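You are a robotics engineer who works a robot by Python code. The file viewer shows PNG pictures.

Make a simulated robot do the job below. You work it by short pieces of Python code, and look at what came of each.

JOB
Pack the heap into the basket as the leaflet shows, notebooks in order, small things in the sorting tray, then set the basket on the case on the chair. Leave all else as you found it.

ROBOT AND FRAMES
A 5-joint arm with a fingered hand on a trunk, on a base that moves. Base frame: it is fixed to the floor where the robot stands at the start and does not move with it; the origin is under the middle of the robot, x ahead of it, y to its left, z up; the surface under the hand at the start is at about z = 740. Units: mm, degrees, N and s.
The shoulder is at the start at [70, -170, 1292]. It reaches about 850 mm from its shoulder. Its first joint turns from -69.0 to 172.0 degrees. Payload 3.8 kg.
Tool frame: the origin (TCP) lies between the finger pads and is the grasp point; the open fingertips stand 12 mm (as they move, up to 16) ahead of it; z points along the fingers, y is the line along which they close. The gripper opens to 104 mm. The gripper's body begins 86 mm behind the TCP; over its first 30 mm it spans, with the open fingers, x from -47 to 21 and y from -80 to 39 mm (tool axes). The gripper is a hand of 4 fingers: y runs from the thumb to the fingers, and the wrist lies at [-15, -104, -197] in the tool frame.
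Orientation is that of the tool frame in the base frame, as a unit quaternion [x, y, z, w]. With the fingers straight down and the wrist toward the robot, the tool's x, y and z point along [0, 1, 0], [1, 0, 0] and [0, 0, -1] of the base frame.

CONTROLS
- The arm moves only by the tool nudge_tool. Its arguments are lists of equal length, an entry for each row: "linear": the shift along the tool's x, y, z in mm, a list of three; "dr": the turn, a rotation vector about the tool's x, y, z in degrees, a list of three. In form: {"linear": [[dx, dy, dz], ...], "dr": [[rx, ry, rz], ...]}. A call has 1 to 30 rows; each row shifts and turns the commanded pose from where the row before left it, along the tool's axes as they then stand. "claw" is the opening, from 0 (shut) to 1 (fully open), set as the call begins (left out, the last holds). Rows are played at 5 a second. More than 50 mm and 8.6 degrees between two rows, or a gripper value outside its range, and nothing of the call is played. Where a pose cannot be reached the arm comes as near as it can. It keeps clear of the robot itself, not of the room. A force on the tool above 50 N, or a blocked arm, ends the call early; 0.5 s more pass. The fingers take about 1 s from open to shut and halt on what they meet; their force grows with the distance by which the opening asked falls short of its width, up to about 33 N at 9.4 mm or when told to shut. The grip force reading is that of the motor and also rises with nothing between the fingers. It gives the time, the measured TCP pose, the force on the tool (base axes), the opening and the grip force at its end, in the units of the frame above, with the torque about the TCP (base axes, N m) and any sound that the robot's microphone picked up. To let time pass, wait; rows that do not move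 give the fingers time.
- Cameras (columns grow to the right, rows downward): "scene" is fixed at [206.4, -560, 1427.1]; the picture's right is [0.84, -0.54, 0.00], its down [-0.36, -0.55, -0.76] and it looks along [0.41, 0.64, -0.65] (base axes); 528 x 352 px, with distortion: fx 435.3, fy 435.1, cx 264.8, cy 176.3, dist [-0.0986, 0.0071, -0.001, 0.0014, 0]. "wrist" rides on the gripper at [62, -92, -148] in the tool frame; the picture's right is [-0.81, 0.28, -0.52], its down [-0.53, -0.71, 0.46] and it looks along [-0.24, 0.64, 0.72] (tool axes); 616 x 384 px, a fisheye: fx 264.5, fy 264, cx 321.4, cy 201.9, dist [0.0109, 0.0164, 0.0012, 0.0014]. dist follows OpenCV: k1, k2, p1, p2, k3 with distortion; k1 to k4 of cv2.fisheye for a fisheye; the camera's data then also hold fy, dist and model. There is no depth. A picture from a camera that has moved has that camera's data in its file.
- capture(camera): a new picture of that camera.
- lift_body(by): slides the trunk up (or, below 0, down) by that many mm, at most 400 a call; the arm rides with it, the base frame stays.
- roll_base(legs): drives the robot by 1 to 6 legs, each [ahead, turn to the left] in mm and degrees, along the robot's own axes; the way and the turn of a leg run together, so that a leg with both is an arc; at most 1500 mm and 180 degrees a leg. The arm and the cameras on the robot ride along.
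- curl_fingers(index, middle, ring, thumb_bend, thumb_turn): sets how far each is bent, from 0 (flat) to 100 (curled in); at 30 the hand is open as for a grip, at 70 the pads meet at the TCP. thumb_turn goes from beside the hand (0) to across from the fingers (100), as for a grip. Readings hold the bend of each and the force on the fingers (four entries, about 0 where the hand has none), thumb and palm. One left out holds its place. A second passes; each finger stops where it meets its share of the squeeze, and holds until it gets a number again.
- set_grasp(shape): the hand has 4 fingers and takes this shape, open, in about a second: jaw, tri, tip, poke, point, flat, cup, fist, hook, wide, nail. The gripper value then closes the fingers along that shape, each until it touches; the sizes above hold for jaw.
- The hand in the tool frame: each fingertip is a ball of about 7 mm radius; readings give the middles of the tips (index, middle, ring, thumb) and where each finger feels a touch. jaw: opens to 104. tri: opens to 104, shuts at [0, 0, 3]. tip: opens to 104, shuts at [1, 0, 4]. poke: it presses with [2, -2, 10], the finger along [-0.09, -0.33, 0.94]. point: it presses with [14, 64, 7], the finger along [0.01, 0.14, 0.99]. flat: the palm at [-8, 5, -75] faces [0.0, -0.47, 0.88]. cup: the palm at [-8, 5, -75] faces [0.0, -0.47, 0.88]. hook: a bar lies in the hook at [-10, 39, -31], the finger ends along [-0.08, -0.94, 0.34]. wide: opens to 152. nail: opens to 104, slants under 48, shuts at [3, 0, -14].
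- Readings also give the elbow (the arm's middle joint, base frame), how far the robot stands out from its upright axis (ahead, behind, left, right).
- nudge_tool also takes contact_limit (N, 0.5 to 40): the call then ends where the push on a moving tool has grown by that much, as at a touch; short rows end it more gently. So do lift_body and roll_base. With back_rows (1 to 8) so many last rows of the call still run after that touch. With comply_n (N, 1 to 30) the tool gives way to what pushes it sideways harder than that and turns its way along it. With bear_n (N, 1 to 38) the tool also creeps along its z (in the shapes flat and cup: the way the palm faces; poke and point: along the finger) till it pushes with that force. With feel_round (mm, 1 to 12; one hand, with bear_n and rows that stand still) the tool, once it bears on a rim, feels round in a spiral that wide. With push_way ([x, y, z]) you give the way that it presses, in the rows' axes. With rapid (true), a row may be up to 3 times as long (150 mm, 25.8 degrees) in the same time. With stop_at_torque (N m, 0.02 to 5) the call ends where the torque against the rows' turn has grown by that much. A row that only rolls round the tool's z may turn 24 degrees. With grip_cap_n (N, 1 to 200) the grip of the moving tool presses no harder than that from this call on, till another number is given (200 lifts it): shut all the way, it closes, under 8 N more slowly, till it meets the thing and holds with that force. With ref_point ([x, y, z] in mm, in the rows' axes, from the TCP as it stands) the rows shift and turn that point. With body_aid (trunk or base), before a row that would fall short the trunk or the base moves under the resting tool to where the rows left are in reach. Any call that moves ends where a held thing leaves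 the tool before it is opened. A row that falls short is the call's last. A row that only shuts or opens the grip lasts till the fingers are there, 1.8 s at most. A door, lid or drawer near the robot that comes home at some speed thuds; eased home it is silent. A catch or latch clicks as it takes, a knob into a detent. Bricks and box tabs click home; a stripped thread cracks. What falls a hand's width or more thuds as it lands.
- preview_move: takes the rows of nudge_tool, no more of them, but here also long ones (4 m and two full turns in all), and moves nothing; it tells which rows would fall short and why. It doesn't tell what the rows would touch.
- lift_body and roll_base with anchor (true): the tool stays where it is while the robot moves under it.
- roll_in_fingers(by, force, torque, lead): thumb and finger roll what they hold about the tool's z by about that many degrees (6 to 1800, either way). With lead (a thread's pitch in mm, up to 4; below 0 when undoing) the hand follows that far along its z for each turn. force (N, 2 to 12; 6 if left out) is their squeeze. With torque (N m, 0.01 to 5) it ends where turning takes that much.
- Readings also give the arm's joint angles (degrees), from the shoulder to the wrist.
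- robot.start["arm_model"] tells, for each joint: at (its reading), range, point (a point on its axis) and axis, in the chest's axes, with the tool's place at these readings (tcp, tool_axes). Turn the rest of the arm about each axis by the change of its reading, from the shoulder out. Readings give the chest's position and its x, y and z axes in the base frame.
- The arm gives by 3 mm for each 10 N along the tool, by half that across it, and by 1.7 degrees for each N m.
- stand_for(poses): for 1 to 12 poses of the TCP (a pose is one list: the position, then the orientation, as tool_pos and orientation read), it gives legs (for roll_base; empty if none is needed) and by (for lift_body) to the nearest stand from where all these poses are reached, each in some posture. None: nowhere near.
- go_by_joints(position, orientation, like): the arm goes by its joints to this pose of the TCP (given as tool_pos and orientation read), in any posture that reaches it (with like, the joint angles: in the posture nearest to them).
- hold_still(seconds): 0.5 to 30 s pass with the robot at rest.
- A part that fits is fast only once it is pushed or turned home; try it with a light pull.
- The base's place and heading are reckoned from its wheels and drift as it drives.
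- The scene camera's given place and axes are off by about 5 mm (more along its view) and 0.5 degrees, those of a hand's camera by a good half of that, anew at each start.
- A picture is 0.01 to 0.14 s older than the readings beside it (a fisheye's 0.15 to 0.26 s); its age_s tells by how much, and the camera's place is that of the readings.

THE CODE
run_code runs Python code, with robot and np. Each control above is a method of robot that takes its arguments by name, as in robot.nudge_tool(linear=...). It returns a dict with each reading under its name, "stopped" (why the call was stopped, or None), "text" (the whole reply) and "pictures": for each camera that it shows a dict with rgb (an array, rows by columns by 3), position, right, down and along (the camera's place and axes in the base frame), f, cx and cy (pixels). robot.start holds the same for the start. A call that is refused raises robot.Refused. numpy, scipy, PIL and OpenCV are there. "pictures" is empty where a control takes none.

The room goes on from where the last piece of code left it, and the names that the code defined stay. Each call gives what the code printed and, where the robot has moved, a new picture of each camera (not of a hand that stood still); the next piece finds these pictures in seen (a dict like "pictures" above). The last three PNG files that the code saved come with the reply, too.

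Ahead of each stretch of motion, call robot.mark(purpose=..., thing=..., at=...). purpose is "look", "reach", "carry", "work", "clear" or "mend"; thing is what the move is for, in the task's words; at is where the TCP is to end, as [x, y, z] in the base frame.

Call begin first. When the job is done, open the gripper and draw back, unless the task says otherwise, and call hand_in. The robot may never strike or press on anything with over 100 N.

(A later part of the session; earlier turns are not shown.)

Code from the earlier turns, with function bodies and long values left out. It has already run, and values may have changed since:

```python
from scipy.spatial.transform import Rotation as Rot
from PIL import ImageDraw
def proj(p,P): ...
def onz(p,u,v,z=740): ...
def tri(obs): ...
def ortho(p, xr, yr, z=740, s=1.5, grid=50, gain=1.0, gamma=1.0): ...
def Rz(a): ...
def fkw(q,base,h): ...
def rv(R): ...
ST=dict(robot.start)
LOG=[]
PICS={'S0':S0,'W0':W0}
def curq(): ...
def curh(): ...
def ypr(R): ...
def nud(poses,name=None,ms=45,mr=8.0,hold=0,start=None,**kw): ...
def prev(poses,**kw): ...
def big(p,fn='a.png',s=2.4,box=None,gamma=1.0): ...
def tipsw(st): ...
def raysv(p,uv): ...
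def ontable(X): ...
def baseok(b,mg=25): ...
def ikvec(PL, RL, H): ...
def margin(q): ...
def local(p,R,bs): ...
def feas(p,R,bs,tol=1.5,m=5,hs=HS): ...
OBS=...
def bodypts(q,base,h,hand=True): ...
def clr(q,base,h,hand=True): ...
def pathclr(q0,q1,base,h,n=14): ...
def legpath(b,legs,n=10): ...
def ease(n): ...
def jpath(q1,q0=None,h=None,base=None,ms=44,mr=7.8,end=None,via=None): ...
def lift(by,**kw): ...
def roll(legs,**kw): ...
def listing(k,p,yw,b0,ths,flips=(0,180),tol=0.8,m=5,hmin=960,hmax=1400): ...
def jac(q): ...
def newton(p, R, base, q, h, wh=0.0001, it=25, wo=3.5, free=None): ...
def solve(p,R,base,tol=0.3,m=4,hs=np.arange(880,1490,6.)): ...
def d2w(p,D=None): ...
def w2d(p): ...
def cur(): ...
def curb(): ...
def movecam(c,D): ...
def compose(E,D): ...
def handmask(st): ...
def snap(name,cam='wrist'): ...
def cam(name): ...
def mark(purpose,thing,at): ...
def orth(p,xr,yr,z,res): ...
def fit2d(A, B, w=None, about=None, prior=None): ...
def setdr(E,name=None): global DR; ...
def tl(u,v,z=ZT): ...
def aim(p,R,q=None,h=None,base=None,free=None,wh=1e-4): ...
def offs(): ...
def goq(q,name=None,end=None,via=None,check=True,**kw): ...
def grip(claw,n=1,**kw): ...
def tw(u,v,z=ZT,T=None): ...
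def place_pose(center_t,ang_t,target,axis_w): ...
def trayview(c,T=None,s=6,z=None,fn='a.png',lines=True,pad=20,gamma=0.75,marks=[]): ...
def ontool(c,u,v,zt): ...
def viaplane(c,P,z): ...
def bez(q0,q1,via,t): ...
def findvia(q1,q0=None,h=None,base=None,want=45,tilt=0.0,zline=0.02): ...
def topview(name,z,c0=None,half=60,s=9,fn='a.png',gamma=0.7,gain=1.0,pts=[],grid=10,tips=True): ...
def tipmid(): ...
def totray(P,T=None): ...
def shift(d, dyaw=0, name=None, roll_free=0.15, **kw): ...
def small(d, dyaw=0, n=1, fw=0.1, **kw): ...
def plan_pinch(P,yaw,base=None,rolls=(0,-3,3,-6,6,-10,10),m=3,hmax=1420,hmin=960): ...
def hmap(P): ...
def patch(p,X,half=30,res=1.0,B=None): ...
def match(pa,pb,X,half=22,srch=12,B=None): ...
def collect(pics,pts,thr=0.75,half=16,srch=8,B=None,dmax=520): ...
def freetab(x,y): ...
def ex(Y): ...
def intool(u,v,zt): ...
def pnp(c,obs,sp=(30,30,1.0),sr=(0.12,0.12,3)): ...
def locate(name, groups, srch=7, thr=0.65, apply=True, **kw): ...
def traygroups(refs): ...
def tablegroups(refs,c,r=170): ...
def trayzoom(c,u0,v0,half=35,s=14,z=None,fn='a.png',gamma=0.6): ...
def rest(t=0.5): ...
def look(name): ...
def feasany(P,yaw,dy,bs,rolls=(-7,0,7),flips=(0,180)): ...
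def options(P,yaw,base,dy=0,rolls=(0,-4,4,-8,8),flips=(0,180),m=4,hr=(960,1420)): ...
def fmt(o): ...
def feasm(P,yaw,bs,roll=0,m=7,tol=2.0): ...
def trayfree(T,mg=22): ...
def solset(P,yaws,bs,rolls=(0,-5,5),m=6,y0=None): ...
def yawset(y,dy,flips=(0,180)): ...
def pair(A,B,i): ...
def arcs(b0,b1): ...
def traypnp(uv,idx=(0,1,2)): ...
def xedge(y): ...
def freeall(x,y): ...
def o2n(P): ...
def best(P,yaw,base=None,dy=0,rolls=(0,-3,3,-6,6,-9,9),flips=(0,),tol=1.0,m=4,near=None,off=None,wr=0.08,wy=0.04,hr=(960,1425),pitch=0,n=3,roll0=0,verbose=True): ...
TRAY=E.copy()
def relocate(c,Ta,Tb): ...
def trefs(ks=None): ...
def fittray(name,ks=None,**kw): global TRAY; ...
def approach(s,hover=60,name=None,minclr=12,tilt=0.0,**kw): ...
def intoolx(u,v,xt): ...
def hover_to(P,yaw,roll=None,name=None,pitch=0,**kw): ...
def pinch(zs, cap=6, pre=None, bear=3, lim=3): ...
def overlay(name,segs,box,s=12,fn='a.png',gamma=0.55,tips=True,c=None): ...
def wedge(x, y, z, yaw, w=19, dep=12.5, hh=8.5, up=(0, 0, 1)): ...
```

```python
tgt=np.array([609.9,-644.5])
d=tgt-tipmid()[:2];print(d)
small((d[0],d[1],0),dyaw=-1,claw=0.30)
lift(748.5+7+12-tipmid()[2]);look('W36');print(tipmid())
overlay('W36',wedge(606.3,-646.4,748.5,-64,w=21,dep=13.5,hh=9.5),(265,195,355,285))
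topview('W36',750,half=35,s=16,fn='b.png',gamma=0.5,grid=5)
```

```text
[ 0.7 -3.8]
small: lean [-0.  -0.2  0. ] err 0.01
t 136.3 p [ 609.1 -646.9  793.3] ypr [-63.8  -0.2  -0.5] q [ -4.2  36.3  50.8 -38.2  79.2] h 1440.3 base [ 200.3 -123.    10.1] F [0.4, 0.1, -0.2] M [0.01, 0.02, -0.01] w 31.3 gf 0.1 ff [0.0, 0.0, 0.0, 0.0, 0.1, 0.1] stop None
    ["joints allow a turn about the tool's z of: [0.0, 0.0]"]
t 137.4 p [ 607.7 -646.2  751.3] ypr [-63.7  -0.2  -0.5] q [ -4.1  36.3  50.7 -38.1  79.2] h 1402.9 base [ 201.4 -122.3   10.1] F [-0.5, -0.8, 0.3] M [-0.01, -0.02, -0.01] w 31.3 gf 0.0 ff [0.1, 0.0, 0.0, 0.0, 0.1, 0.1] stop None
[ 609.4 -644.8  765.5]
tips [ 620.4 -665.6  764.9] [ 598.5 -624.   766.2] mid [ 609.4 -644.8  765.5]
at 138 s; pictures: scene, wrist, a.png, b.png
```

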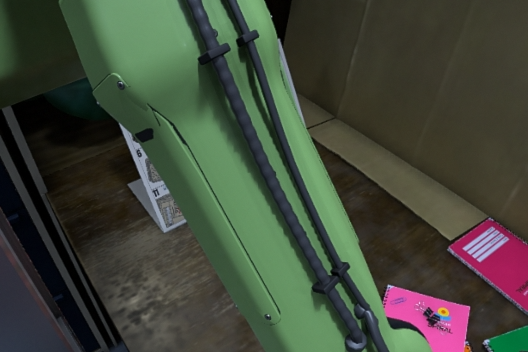

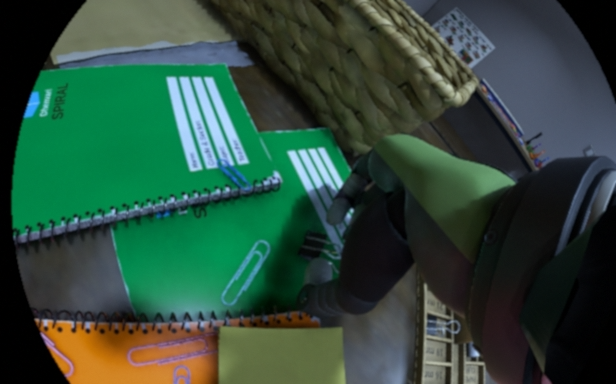

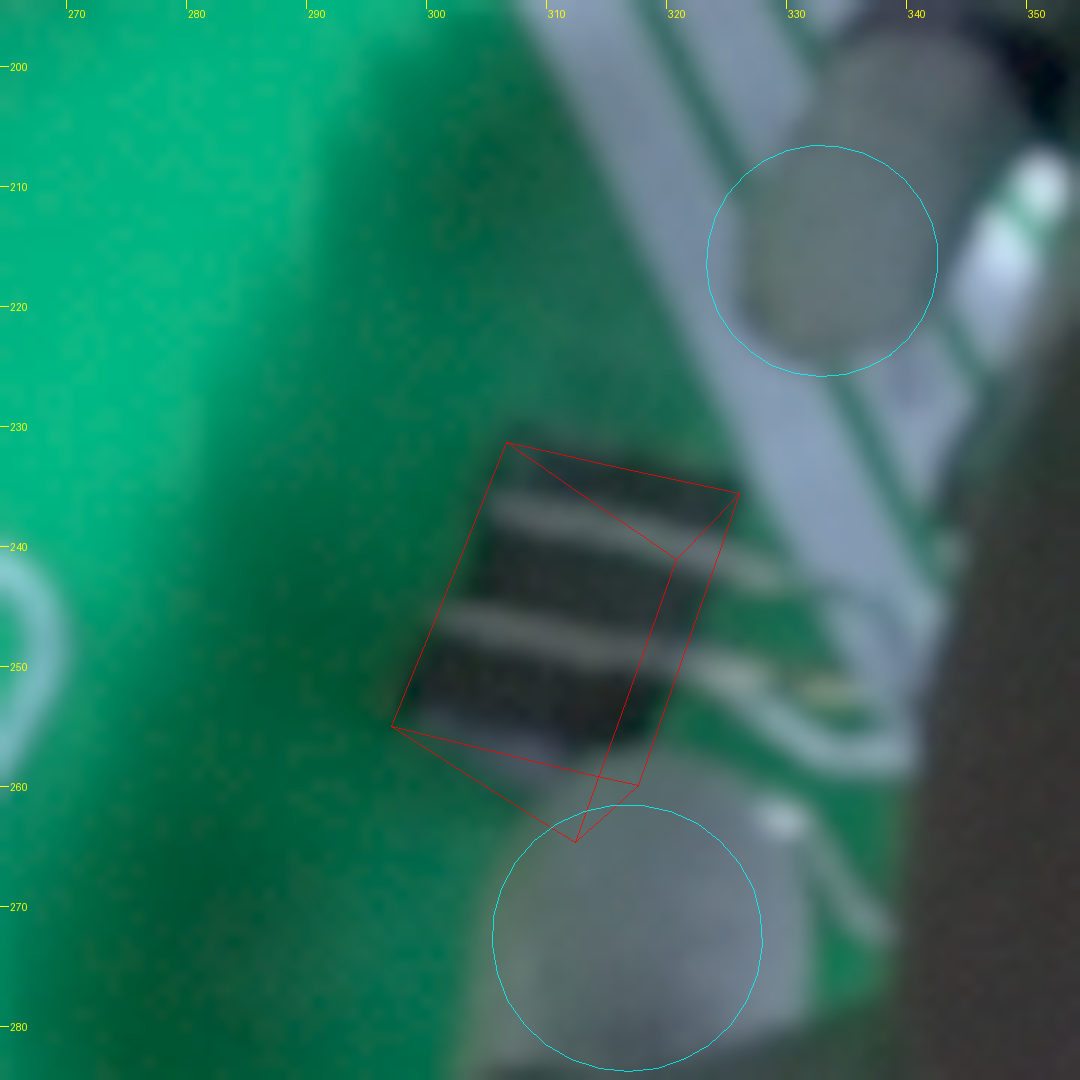

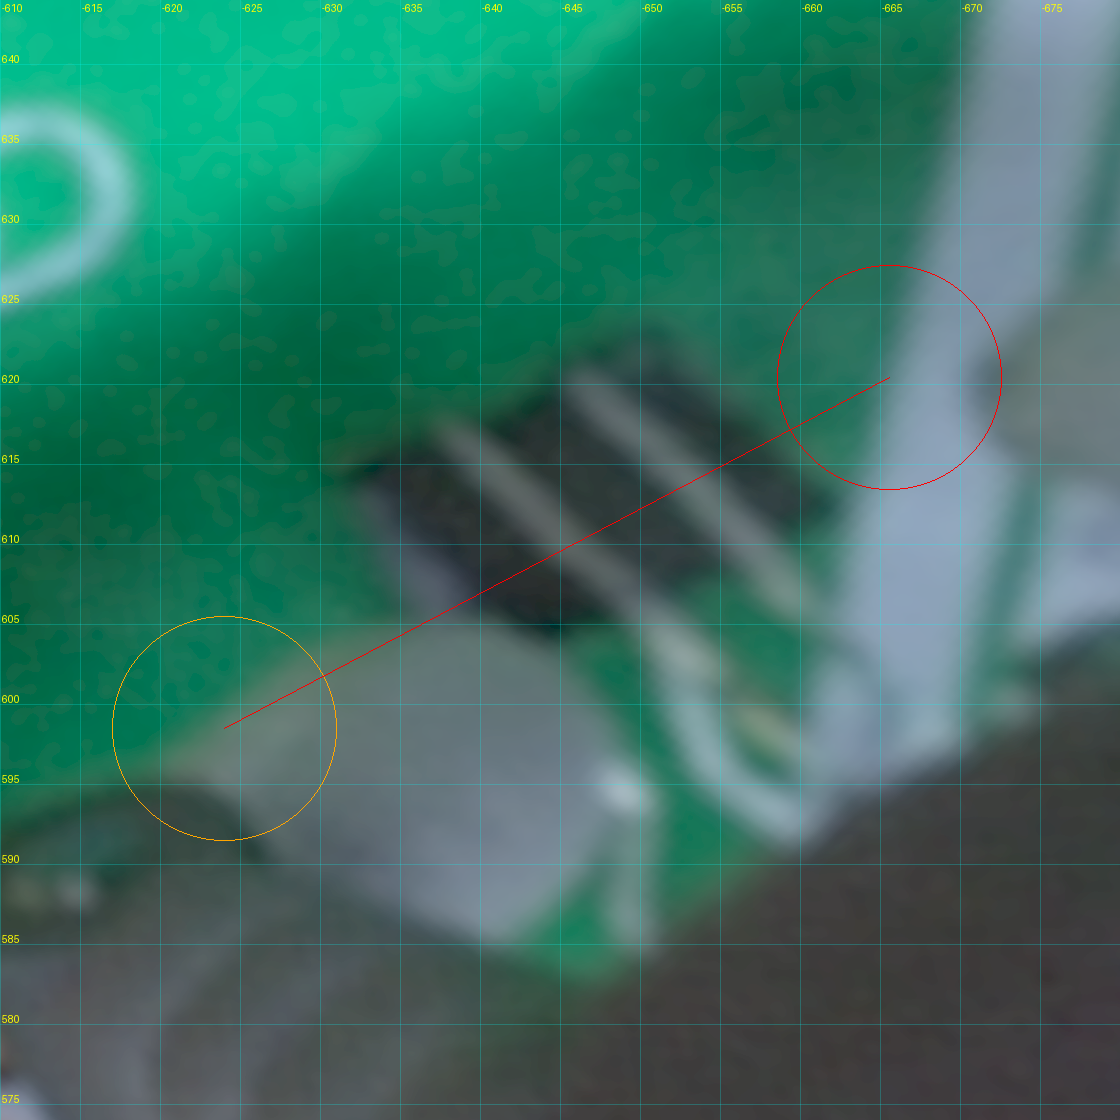

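```python
r=lift(-15,contact_limit=3);print('tips',tipmid(),'surface',round(tipmid()[2]-7,1))
r=grip(0,n=4,grip_cap_n=6,bear_n=3);print(tipmid())
snap('W37');big(cam('W37'),'a.png',s=10,box=(265,190,375,300),gamma=0.55)
```

```text
t 139.1 p [ 612.1 -641.2  746.3] ypr [-63.6  -0.2  -0.5] q [ -3.7  36.   51.3 -39.   78.7] h 1395.1 base [ 198.  -122.4   10. ] F [-1.1, -6.7, 17.9] M [0.79, 0.37, 0.2] w 30.7 gf 0.0 ff [0.0, 0.0, 0.0, 0.0, 18.9, 0.0] stop the force on the tool changed by as much as was asked; the commanded pose is now the measured one
    ['touch: [-, -, -, [-3.5, -44.3, -11.7]]', 'stopped: the force on the tool changed by as much as was asked; the commanded pose is now the measured one']
tips [ 612.8 -641.5  761.3] surface 754.3
t 141.6 p [ 609.3 -646.2  750.4] ypr [-64.    0.1  -0.6] q [ -5.3  36.9  53.6 -40.3  80.1] h 1395.1 base [ 200.3 -123.8   10.1] F [-0.3, 0.2, 0.1] M [0.02, -0.02, 0.01] w 0.0 gf 6.0 ff [0.1, 0.0, 0.1, 0.0, 0.0, 0.0] stop None
    ['mean force: [-0.01, 0.18, 0.03]', "joints allow a turn about the tool's z of: [0.0, 0.0]"]
[ 612.4 -643.   764.6]
at 142 s; pictures: scene, wrist, a.png
```

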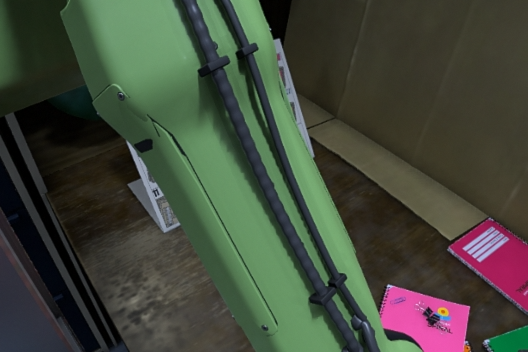

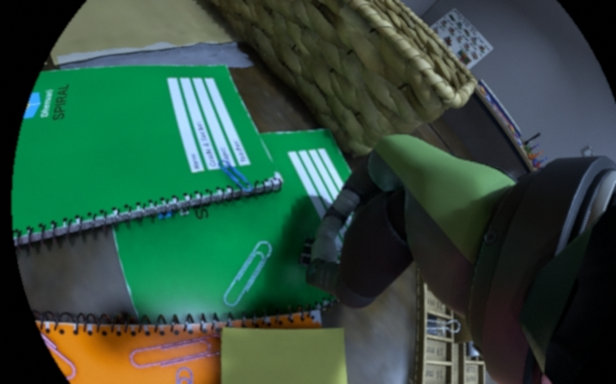

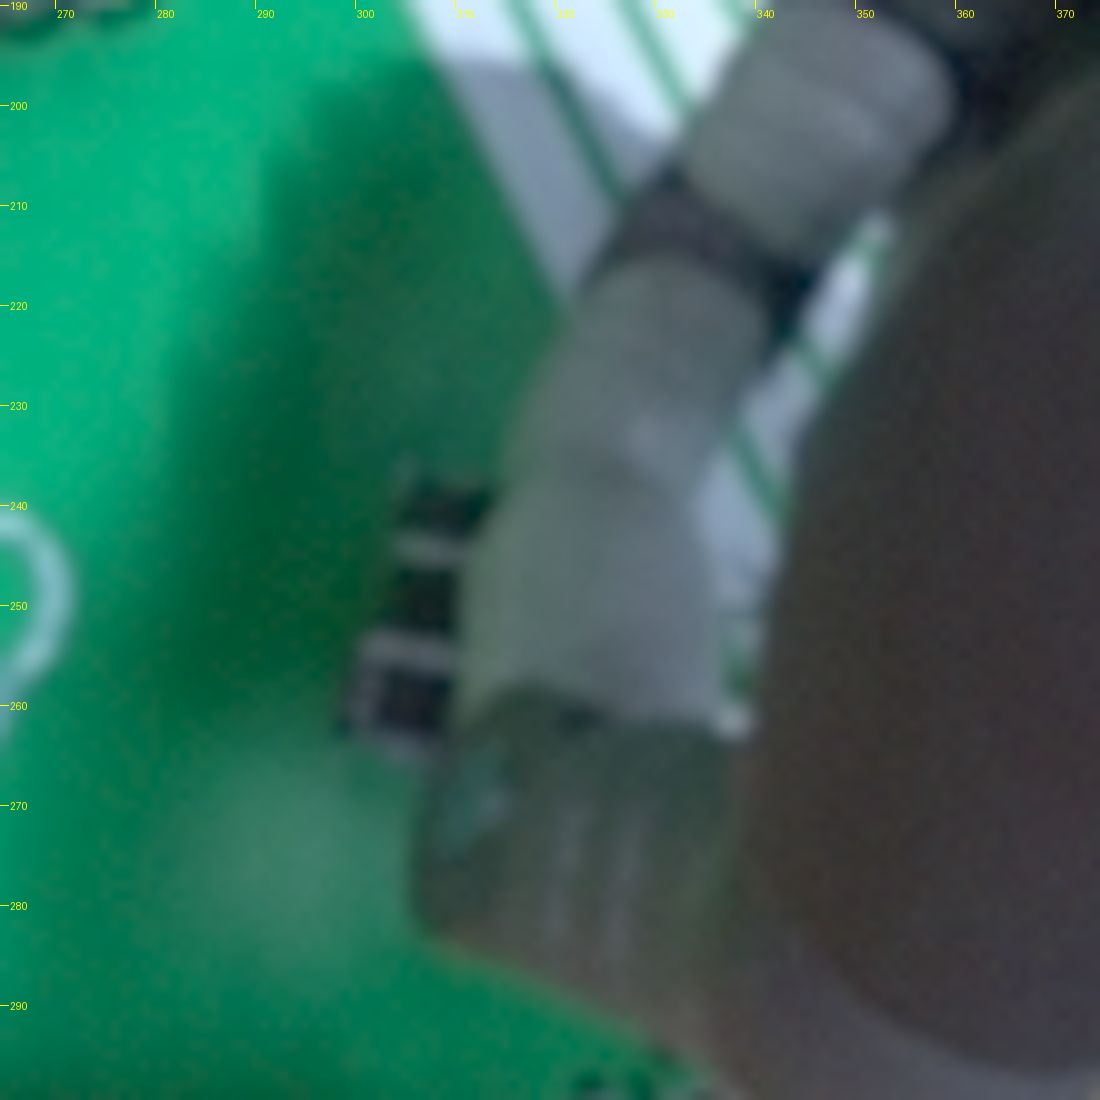

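```python
big(cam('W35'),'a.png',s=4.5,box=(190,0,480,200),gamma=0.7)
big(cam('W34'),'b.png',s=5,box=(340,10,560,200),gamma=0.7)
big(cam('W36'),'c.png',s=4.5,box=(190,0,490,200),gamma=0.7)
```

```text
at 142 s; pictures: a.png, b.png, c.png
```

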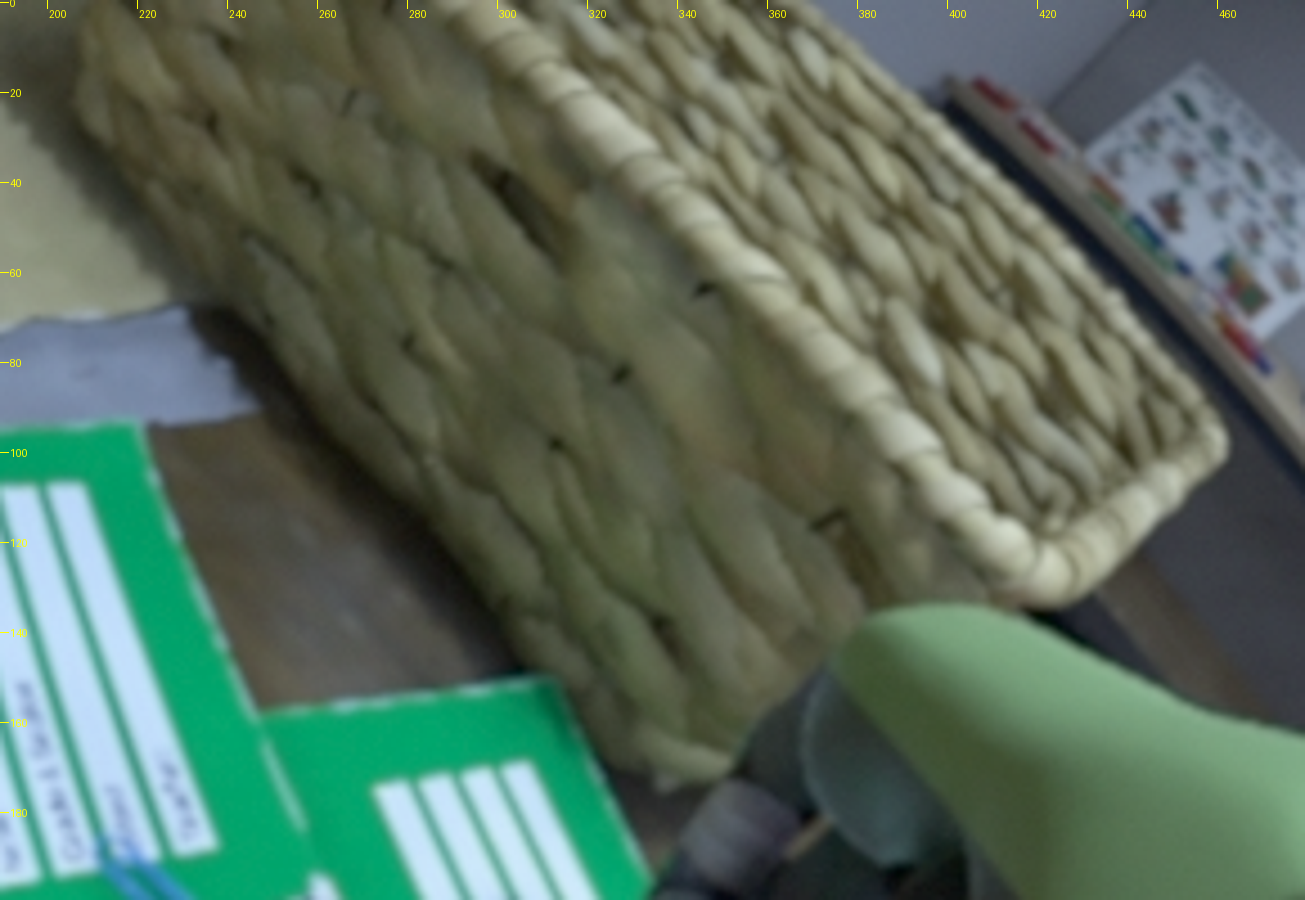

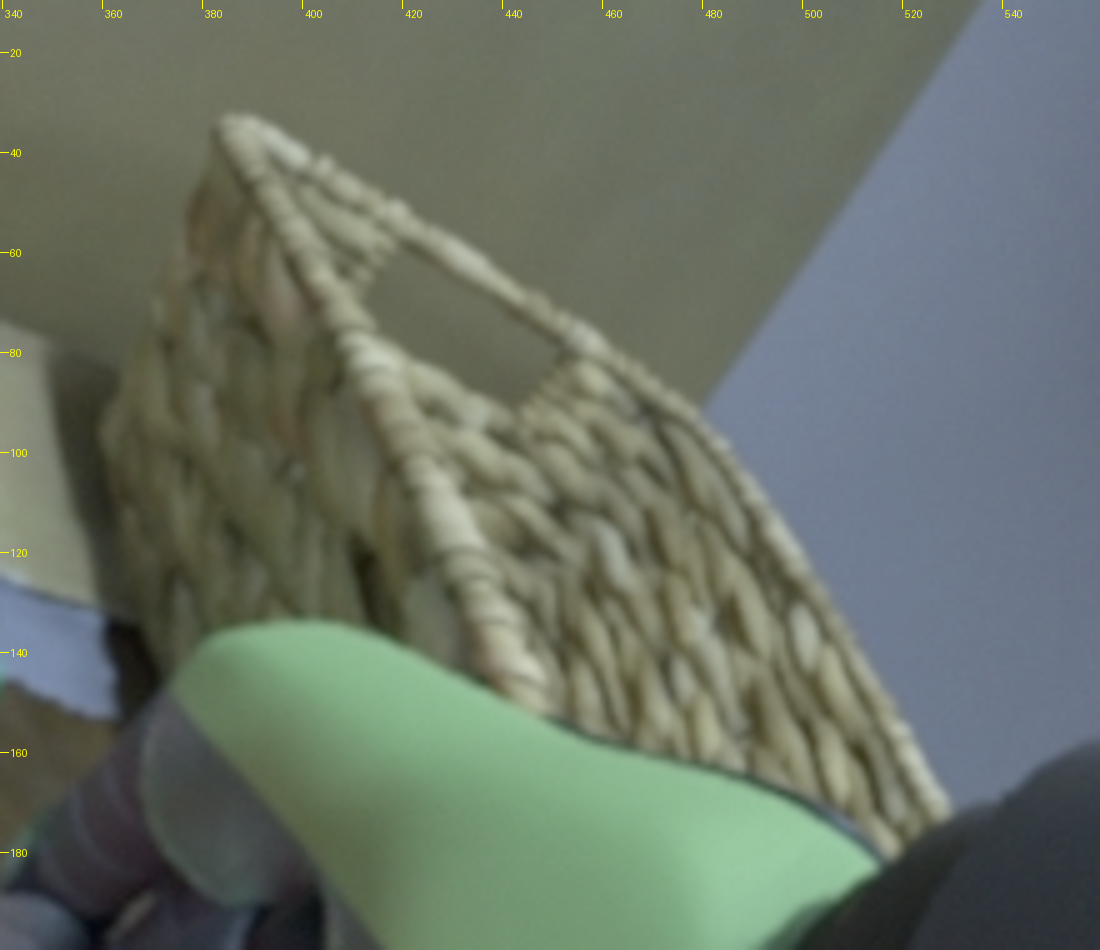

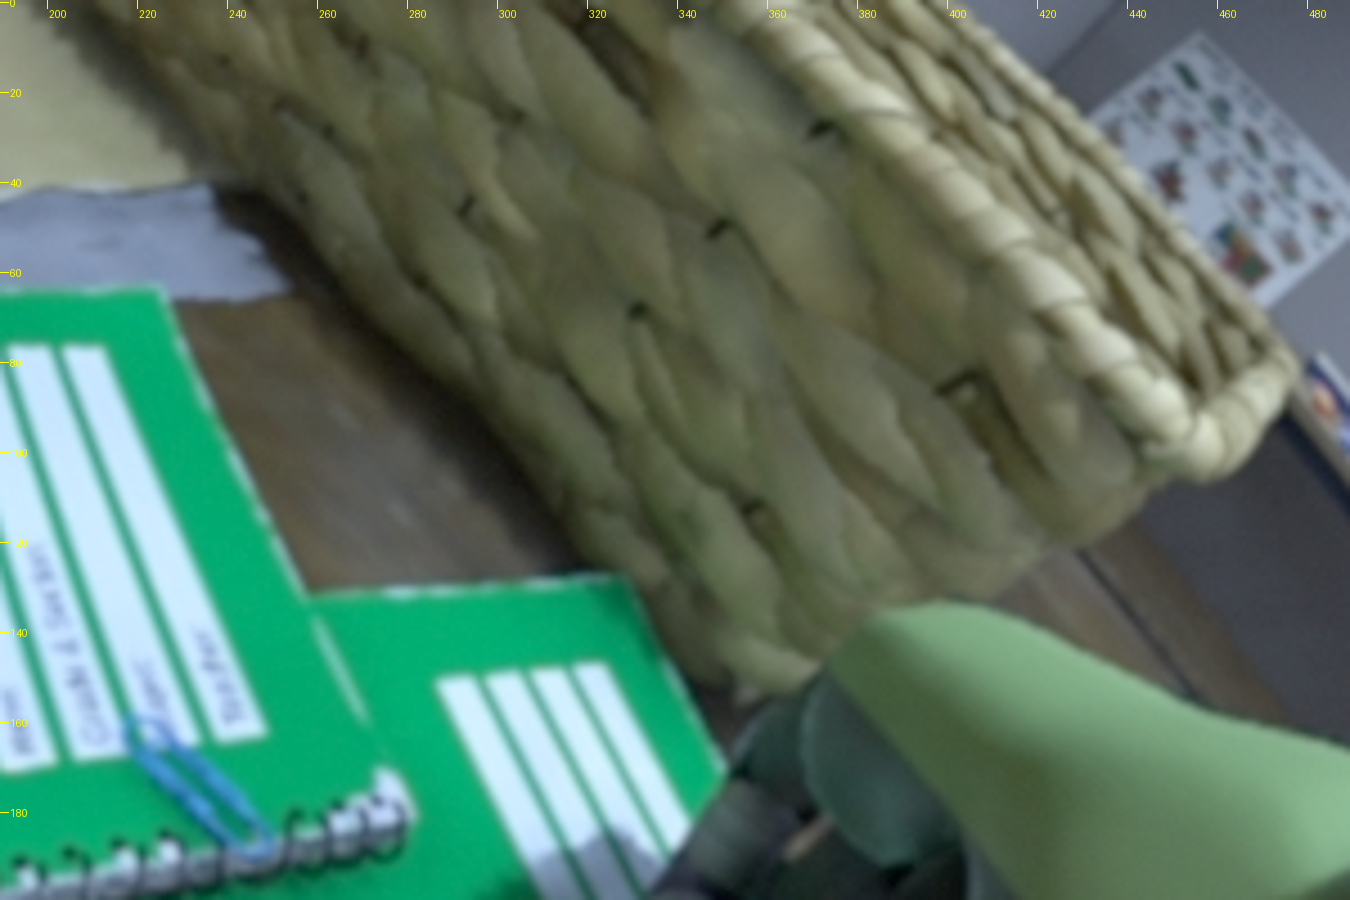

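```python
c4,c5,c6,c3=cam('W34'),cam('W35'),cam('W36'),cam('W33')
print('near-left rim',tri([(c5,421.5,127),(c6,455,99)]))
print('near-right rim',tri([(c5,457.5,98),(c6,473,82)]))
print('spot',tri([(c5,313,98),(c6,331,68)]),tri([(c5,346,63.5),(c6,372,28)]),tri([(c5,373.5,115),(c6,402,84.5)]))
print('far-left rim',tri([(c4,386.5,35.5),(c3,409.5,3),(cam('W32'),398,38)]))
for uv in [(337,174),(323,169),(300,135),(280,111),(260,90),(232,55),(210,28)]: print(uv,onz(c5,*uv,742))
print(onz(c5,312.5,150,748.5),onz(c6,328,127.5,748.5))
```

```text
near-left rim (array([ 634.4, -749.9,  865. ]), [array([-0.2, -0.2]), array([0.2, 0.3])])
near-right rim (array([ 651.3, -992.6,  864.4]), [array([-0. , -0.1]), array([0. , 0.1])])
spot (array([ 725.7, -735.5,  805.2]), [array([-0.2, -0.2]), array([0.2, 0.2])]) (array([ 716.9, -730.4,  859.1]), [array([-0.1, -0.1]), array([0.1, 0.1])]) (array([ 668.8, -736.9,  842.4]), [array([-0.3, -0.3]), array([0.3, 0.3])])
far-left rim (array([ 951.5, -714.1,  876. ]), [array([-0., -1.]), array([0.5, 0.2]), array([-0.5,  0.8])])
(337, 174) [ 658.  -766.7  742. ]
(323, 169) [ 671.1 -752.3  742. ]
(300, 135) [ 722.2 -757.   742. ]
(280, 111) [ 763.7 -755.5  742. ]
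(260, 90) [ 804.4 -750.6  742. ]
(232, 55) [ 882.8 -750.8  742. ]
(210, 28) [ 959.8 -750.9  742. ]
[ 695.3 -750.8  748.5] [ 696.2 -752.3  748.5]
at 142 s; pictures: none, as the robot has not moved
```

```python
OBS['basket']=(625,990,-1005,-715,874)
topview('W37',750,half=35,s=16,fn='b.png',gamma=0.5,grid=5)
overlay('W37',wedge(604.5,-645,748.5,-53,w=20,dep=13,hh=9),(275,205,365,295))
```

```text
tips [ 615.8 -647.4  764. ] [ 608.9 -638.7  765.3] mid [ 612.4 -643.   764.6]
at 142 s; pictures: b.png, a.png
```

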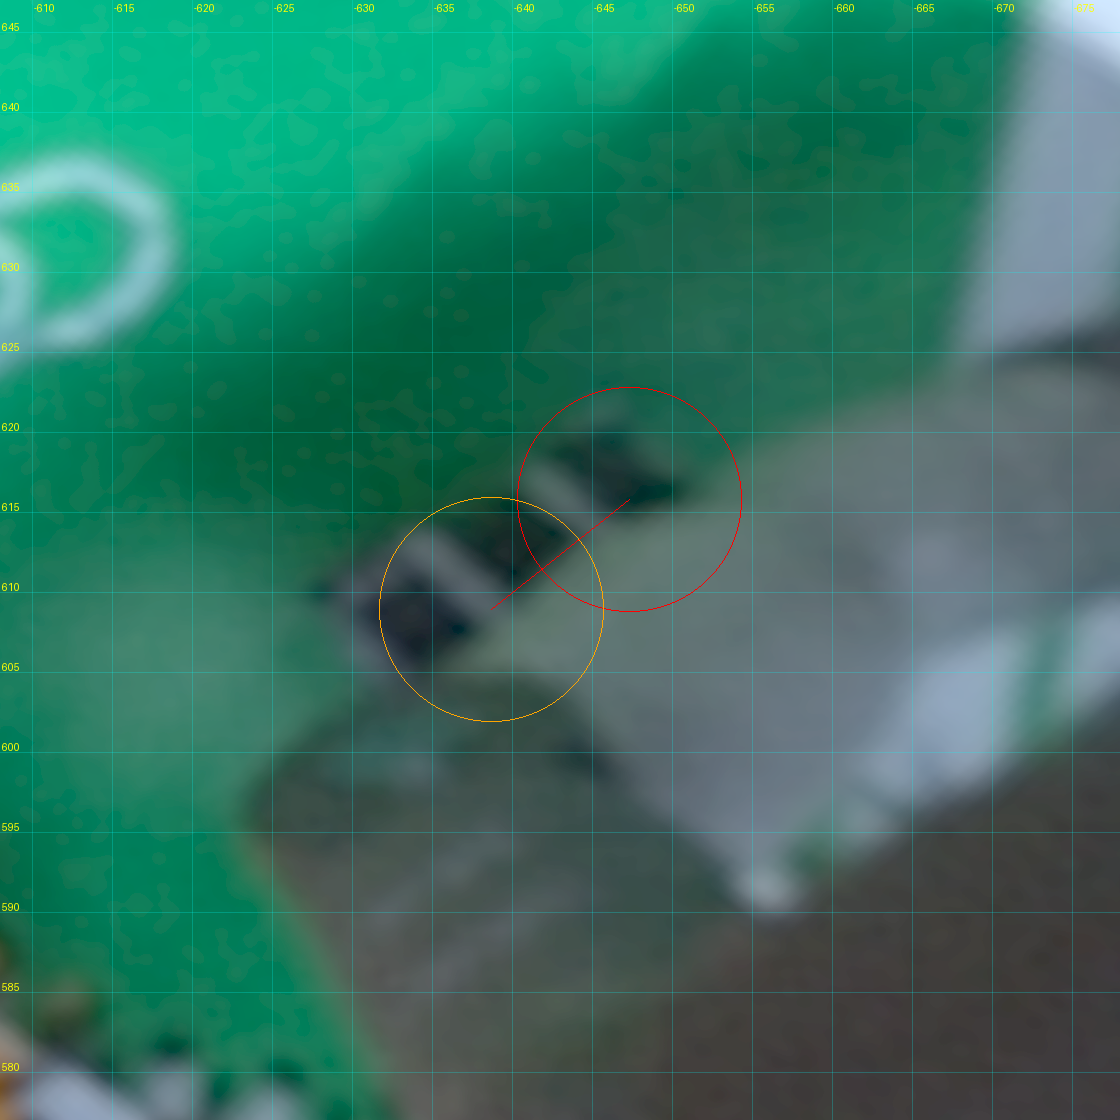

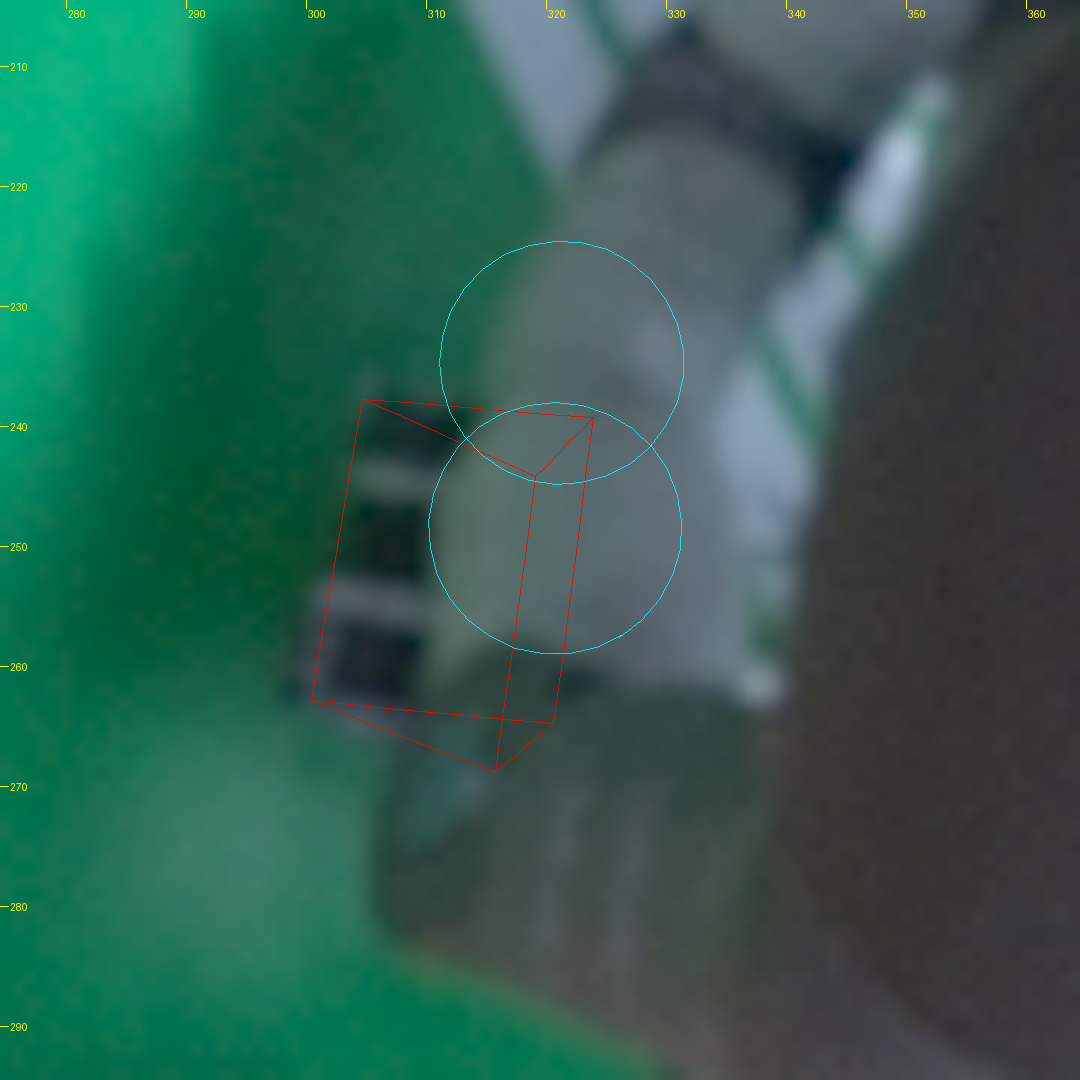

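```python
def slide(d,dyaw=0,n=5,pre=4,bear=2.5,fw=0.1,**kw):
    p,R=cur();pt=p+np.array(d,float);Rt=Rz(dyaw)@R
    q,h,ep,er=newton(pt-offs(),Rt,curb(),curq(),curh(),wh=100,free=((0,1,0),fw));_,RR=fkw(q,curb(),curh())
    e0=rv(R@fkw(curq(),curb(),curh())[1].T);RR=Rot.from_rotvec(e0).as_matrix()@RR
    m=np.array([3,0,-14.]) if ST['shape']=='nail' else np.zeros(3)
    pt=pt+Rt@m-RR@m
    print('slide: lean',np.round(np.degrees(rv(Rt.T@RR)),1),'err',round(ep,2))
    w=rv(R.T@RR);ps=[(p,R)]*pre+[(p+(pt-p)*(i+1)/n,R@Rot.from_rotvec(w*(i+1)/n).as_matrix()) for i in range(n)]
    return nud(ps,bear_n=bear,**kw)
mark('mend','binder clip',cur()[0]+[12.6,-25,0])
slide((12.6,-25,0),n=6)
print(tipmid());snap('W38')
topview('W38',750,half=45,s=12,fn='b.png',gamma=0.5,grid=5)
```

```text
slide: lean [ 0.  -4.  -0.1] err 0.14
t 144.1 p [ 620.2 -670.8  743.2] ypr [-63.6  -0.5  -4.1] q [  5.2  36.1  36.9 -34.6  71.3] h 1395.1 base [ 200.6 -123.8   10.1] F [0.4, 0.0, -0.6] M [0.02, 0.02, 0.01] w 0.0 gf 6.2 ff [0.1, 0.0, 0.0, 0.0, 0.0, 0.0] stop None
    ["joints allow a turn about the tool's z of: [0.0, 0.0]"]
[ 624.1 -667.3  757.1]
tips [ 627.5 -671.7  756.4] [ 620.6 -663.   757.9] mid [ 624.1 -667.3  757.1]
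at 144 s; pictures: scene, wrist, b.png
```

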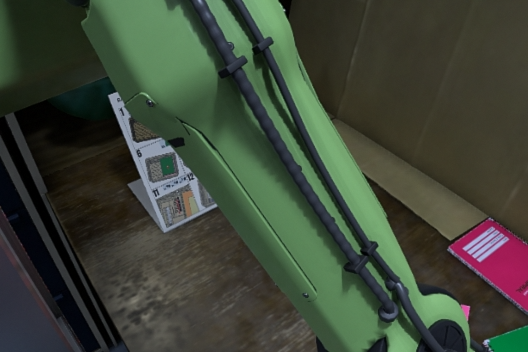

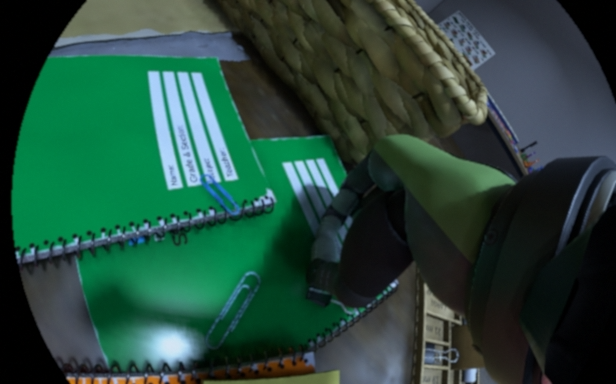

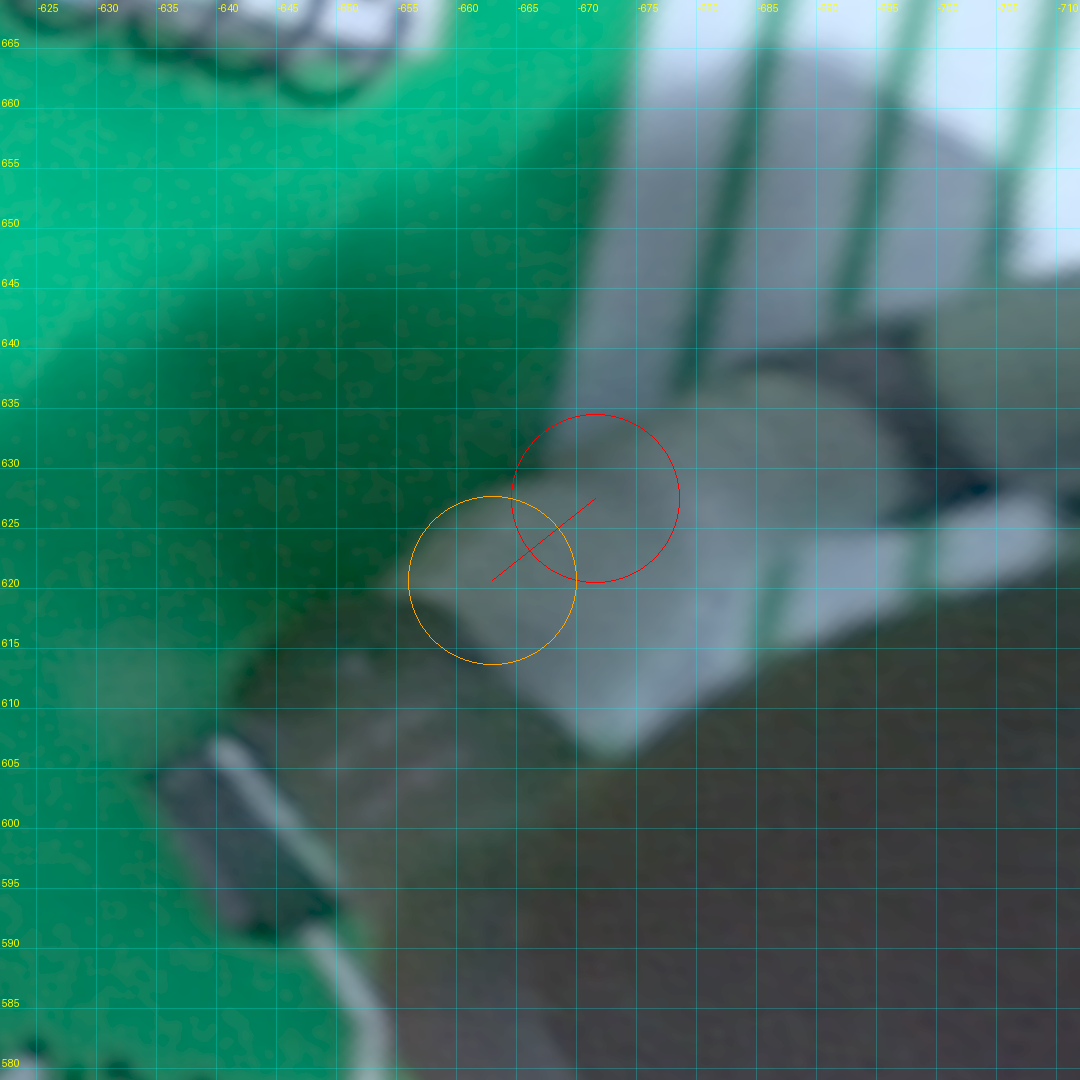

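```python
overlay('W38',wedge(596.3,-650,748.5,-60,w=20,dep=13,hh=9),(285,240,375,330))
for yw in (110,120,130):
    print(yw);best((600,-648,755.5),yw,rolls=(0,3,6,9,-3,-6,-9),n=4)
print('tray flipped')
for u in (22,44.5,93.4): best(tw(u,107,757),TRAY[2]+180)
print('B1');best((680,-355,770),-170,dy=10);best((680,-355,770),10,dy=10)
```

```text
110
120
130
tray flipped
B1
   1.9 yaw -163(+6) roll 0 h 1332 m 7 q [33, 11, 38, -107, 164] err 0.1
   1.9 yaw 3(-6) roll -9 h 1424 m 37 q [-3, 15, 68, -30, 9] err 0.1
   2.5 yaw 10(+0) roll 0 h 1104 m 13 q [-53, 125, 126, -36, 125] err 0.1
at 144 s; pictures: a.png
```

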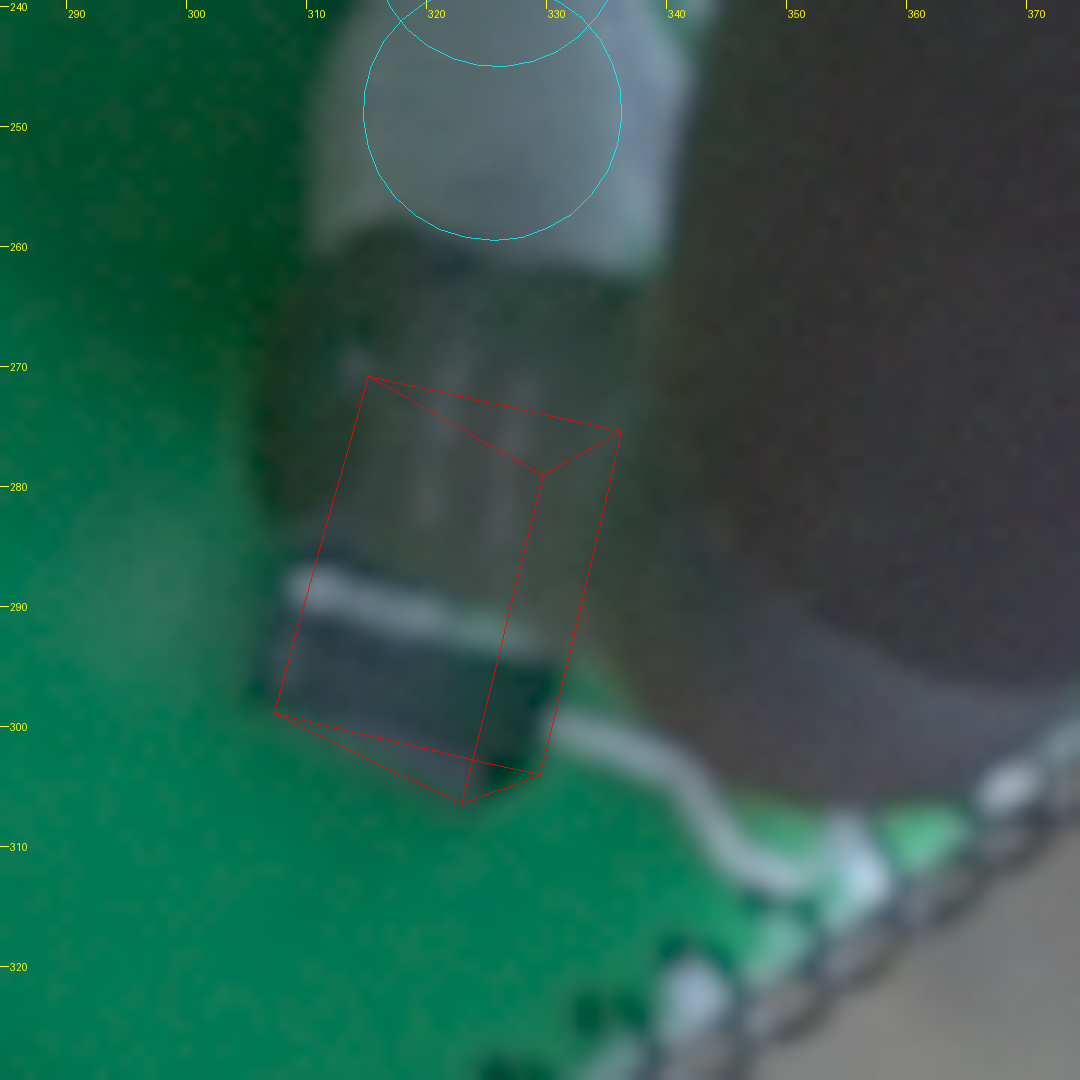

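```python
def level(pts,fw=0.1,step=12,yaws=None,m=None):
    # poses that take the tips' middle through the points, the trunk staying; the hand may lean about the pinch line
    p,R=cur();m=(R.T@(tipmid()-p)) if m is None else np.array(m,float);P0=p+R@m;q=curq();o=offs();e0=Rot.from_rotvec(rv(R@fkw(q,curb(),curh())[1].T)).as_matrix();out=[];y0=0
    for k,P in enumerate(pts):
        P=np.array(P,float);n=max(1,int(np.ceil(np.linalg.norm(P-P0)/step)));y1=0 if yaws is None else yaws[k];n=max(n,int(np.ceil(abs(y1-y0)/6)))
        for i in range(n):
            X=P0+(P-P0)*(i+1)/n;Rt=Rz(y0+(y1-y0)*(i+1)/n)@R;RR=Rt
            for it in range(3):
                q,h,ep,er=newton(X-RR@m-o,e0.T@Rt,curb(),q,curh(),wh=100,free=((0,1,0),fw));RR=e0@fkw(q,curb(),curh())[1]
            out.append((X-RR@m,RR))
        print('  to',P,'q',q,'ypr',ypr(RR),'err',round(ep,2));P0=P;y0=y1
    return out
z=tipmid()[2]
ps=level([(634,-658,z),(624,-636,z),(596,-606,z)]);prev(ps)
mark('mend','orange notebook',ps[-1][0])
r=nud(ps,contact_limit=10);print(tipmid())
snap('W39');ortho(cam('W39'),(500,760),(-720,-440),z=751,s=4,grid=20,gamma=0.7).save('a.png')
```

```text
to [ 634.  -658.   757.1] q [  5.5  35.6  37.7 -34.2  72.2] ypr [-63.6  -0.6  -2.2] err 0.06
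  to [ 624.  -636.   757.1] q [ -1.6  35.4  48.4 -37.   77.9] ypr [-63.5  -0.8   0.6] err 0.22
  to [ 596.  -606.   757.1] q [-13.7  36.   62.8 -36.5  88.3] ypr [-63.1  -1.8   6.8] err 3.45
9 every row is in reach
t 147.7 p [ 596.1 -609.3  740.4] ypr [-63.3  -1.9   6.4] q [-11.3  35.2  59.1 -35.4  86.6] h 1397.8 base [ 199.3 -123.5   10.1] F [-0.4, -0.4, 1.0] M [0.0, 0.04, -0.01] w 0.0 gf 3.8 ff [0.0, 0.0, 0.1, 0.0, 1.4, 0.0] stop None
    ['touch: [-, -, -, [-4.5, -35.1, -17.1]]', "joints allow a turn about the tool's z of: [30.0, -10.0]"]
[ 597.1 -607.7  755. ]
at 148 s; pictures: scene, wrist, a.png
```

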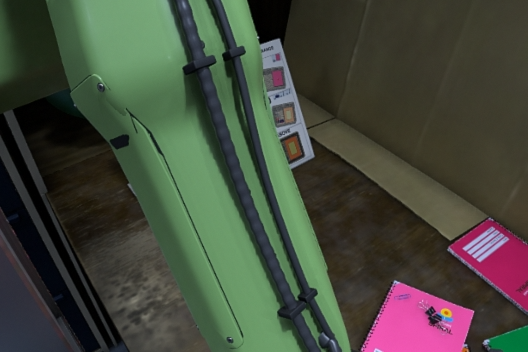

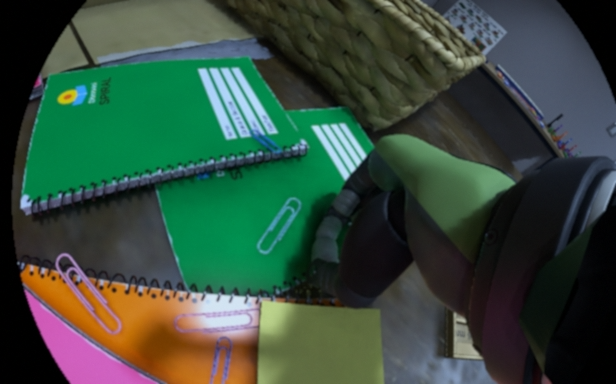

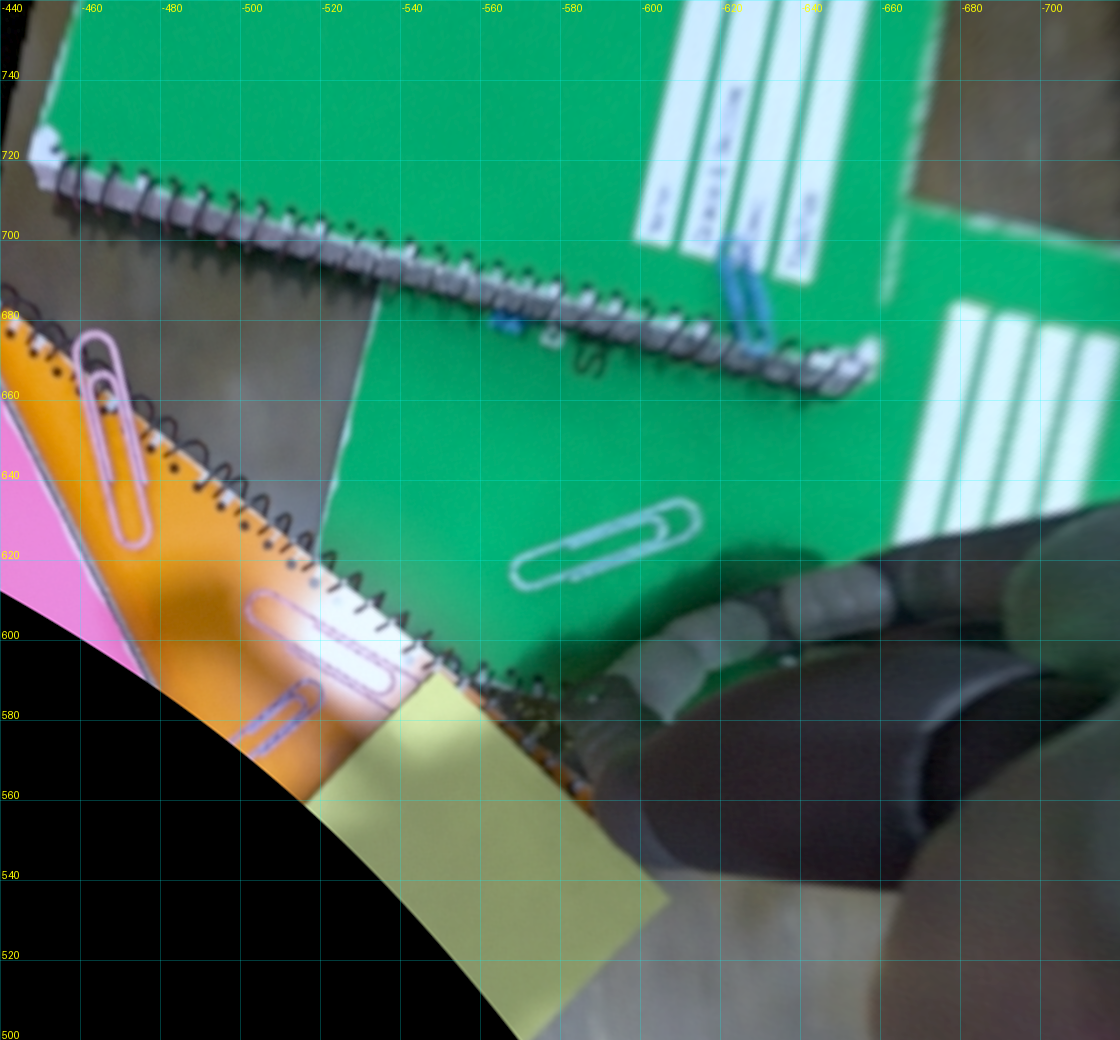

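```python
P=np.array([599.8,-648,755.5])
mark('reach','binder clip',P-[0,0,14])
lift(30)
hover_to(P,-60,roll=0,claw=0.29);look('W40');print(tipmid())
overlay('W40',wedge(596.3,-650,748.5,-60,w=20,dep=13,hh=9),(260,200,350,290))
topview('W40',750,half=55,s=10,fn='b.png',gamma=0.5,grid=5)
```

```text
t 148.7 p [ 596.5 -610.1  769.6] ypr [-63.3  -1.9   6.4] q [-11.1  35.1  58.8 -35.1  86.5] h 1427.8 base [ 200.9 -122.5   10.1] F [0.3, 1.2, 0.3] M [-0.03, 0.0, -0.03] w 0.0 gf 6.6 ff [0.0, 0.0, 0.1, 0.0, 0.0, 0.0] stop None
hover_to q [ -5.6  36.1  48.8 -32.5  77.2] h 1402 ypr [-60.   0.  -0.] tips 26.1 above
t 149.5 p [ 596.3 -646.7  767.6] ypr [-60.    0.1   0.2] q [ -5.9  36.1  49.2 -32.3  77.5] h 1427.5 base [ 199.3 -122.3   10.1] F [0.5, 0.6, -0.3] M [-0.02, 0.04, 0.0] w 28.4 gf 0.0 ff [0.0, 0.1, 0.0, 0.0, 0.1, 0.0] stop None
    ["joints allow a turn about the tool's z of: [0.0, 0.0]"]
[ 598.3 -646.2  782.3]
tips [ 609.8 -665.6  781.6] [ 586.7 -626.7  782.9] mid [ 598.3 -646.2  782.3]
at 150 s; pictures: scene, wrist, a.png, b.png
```

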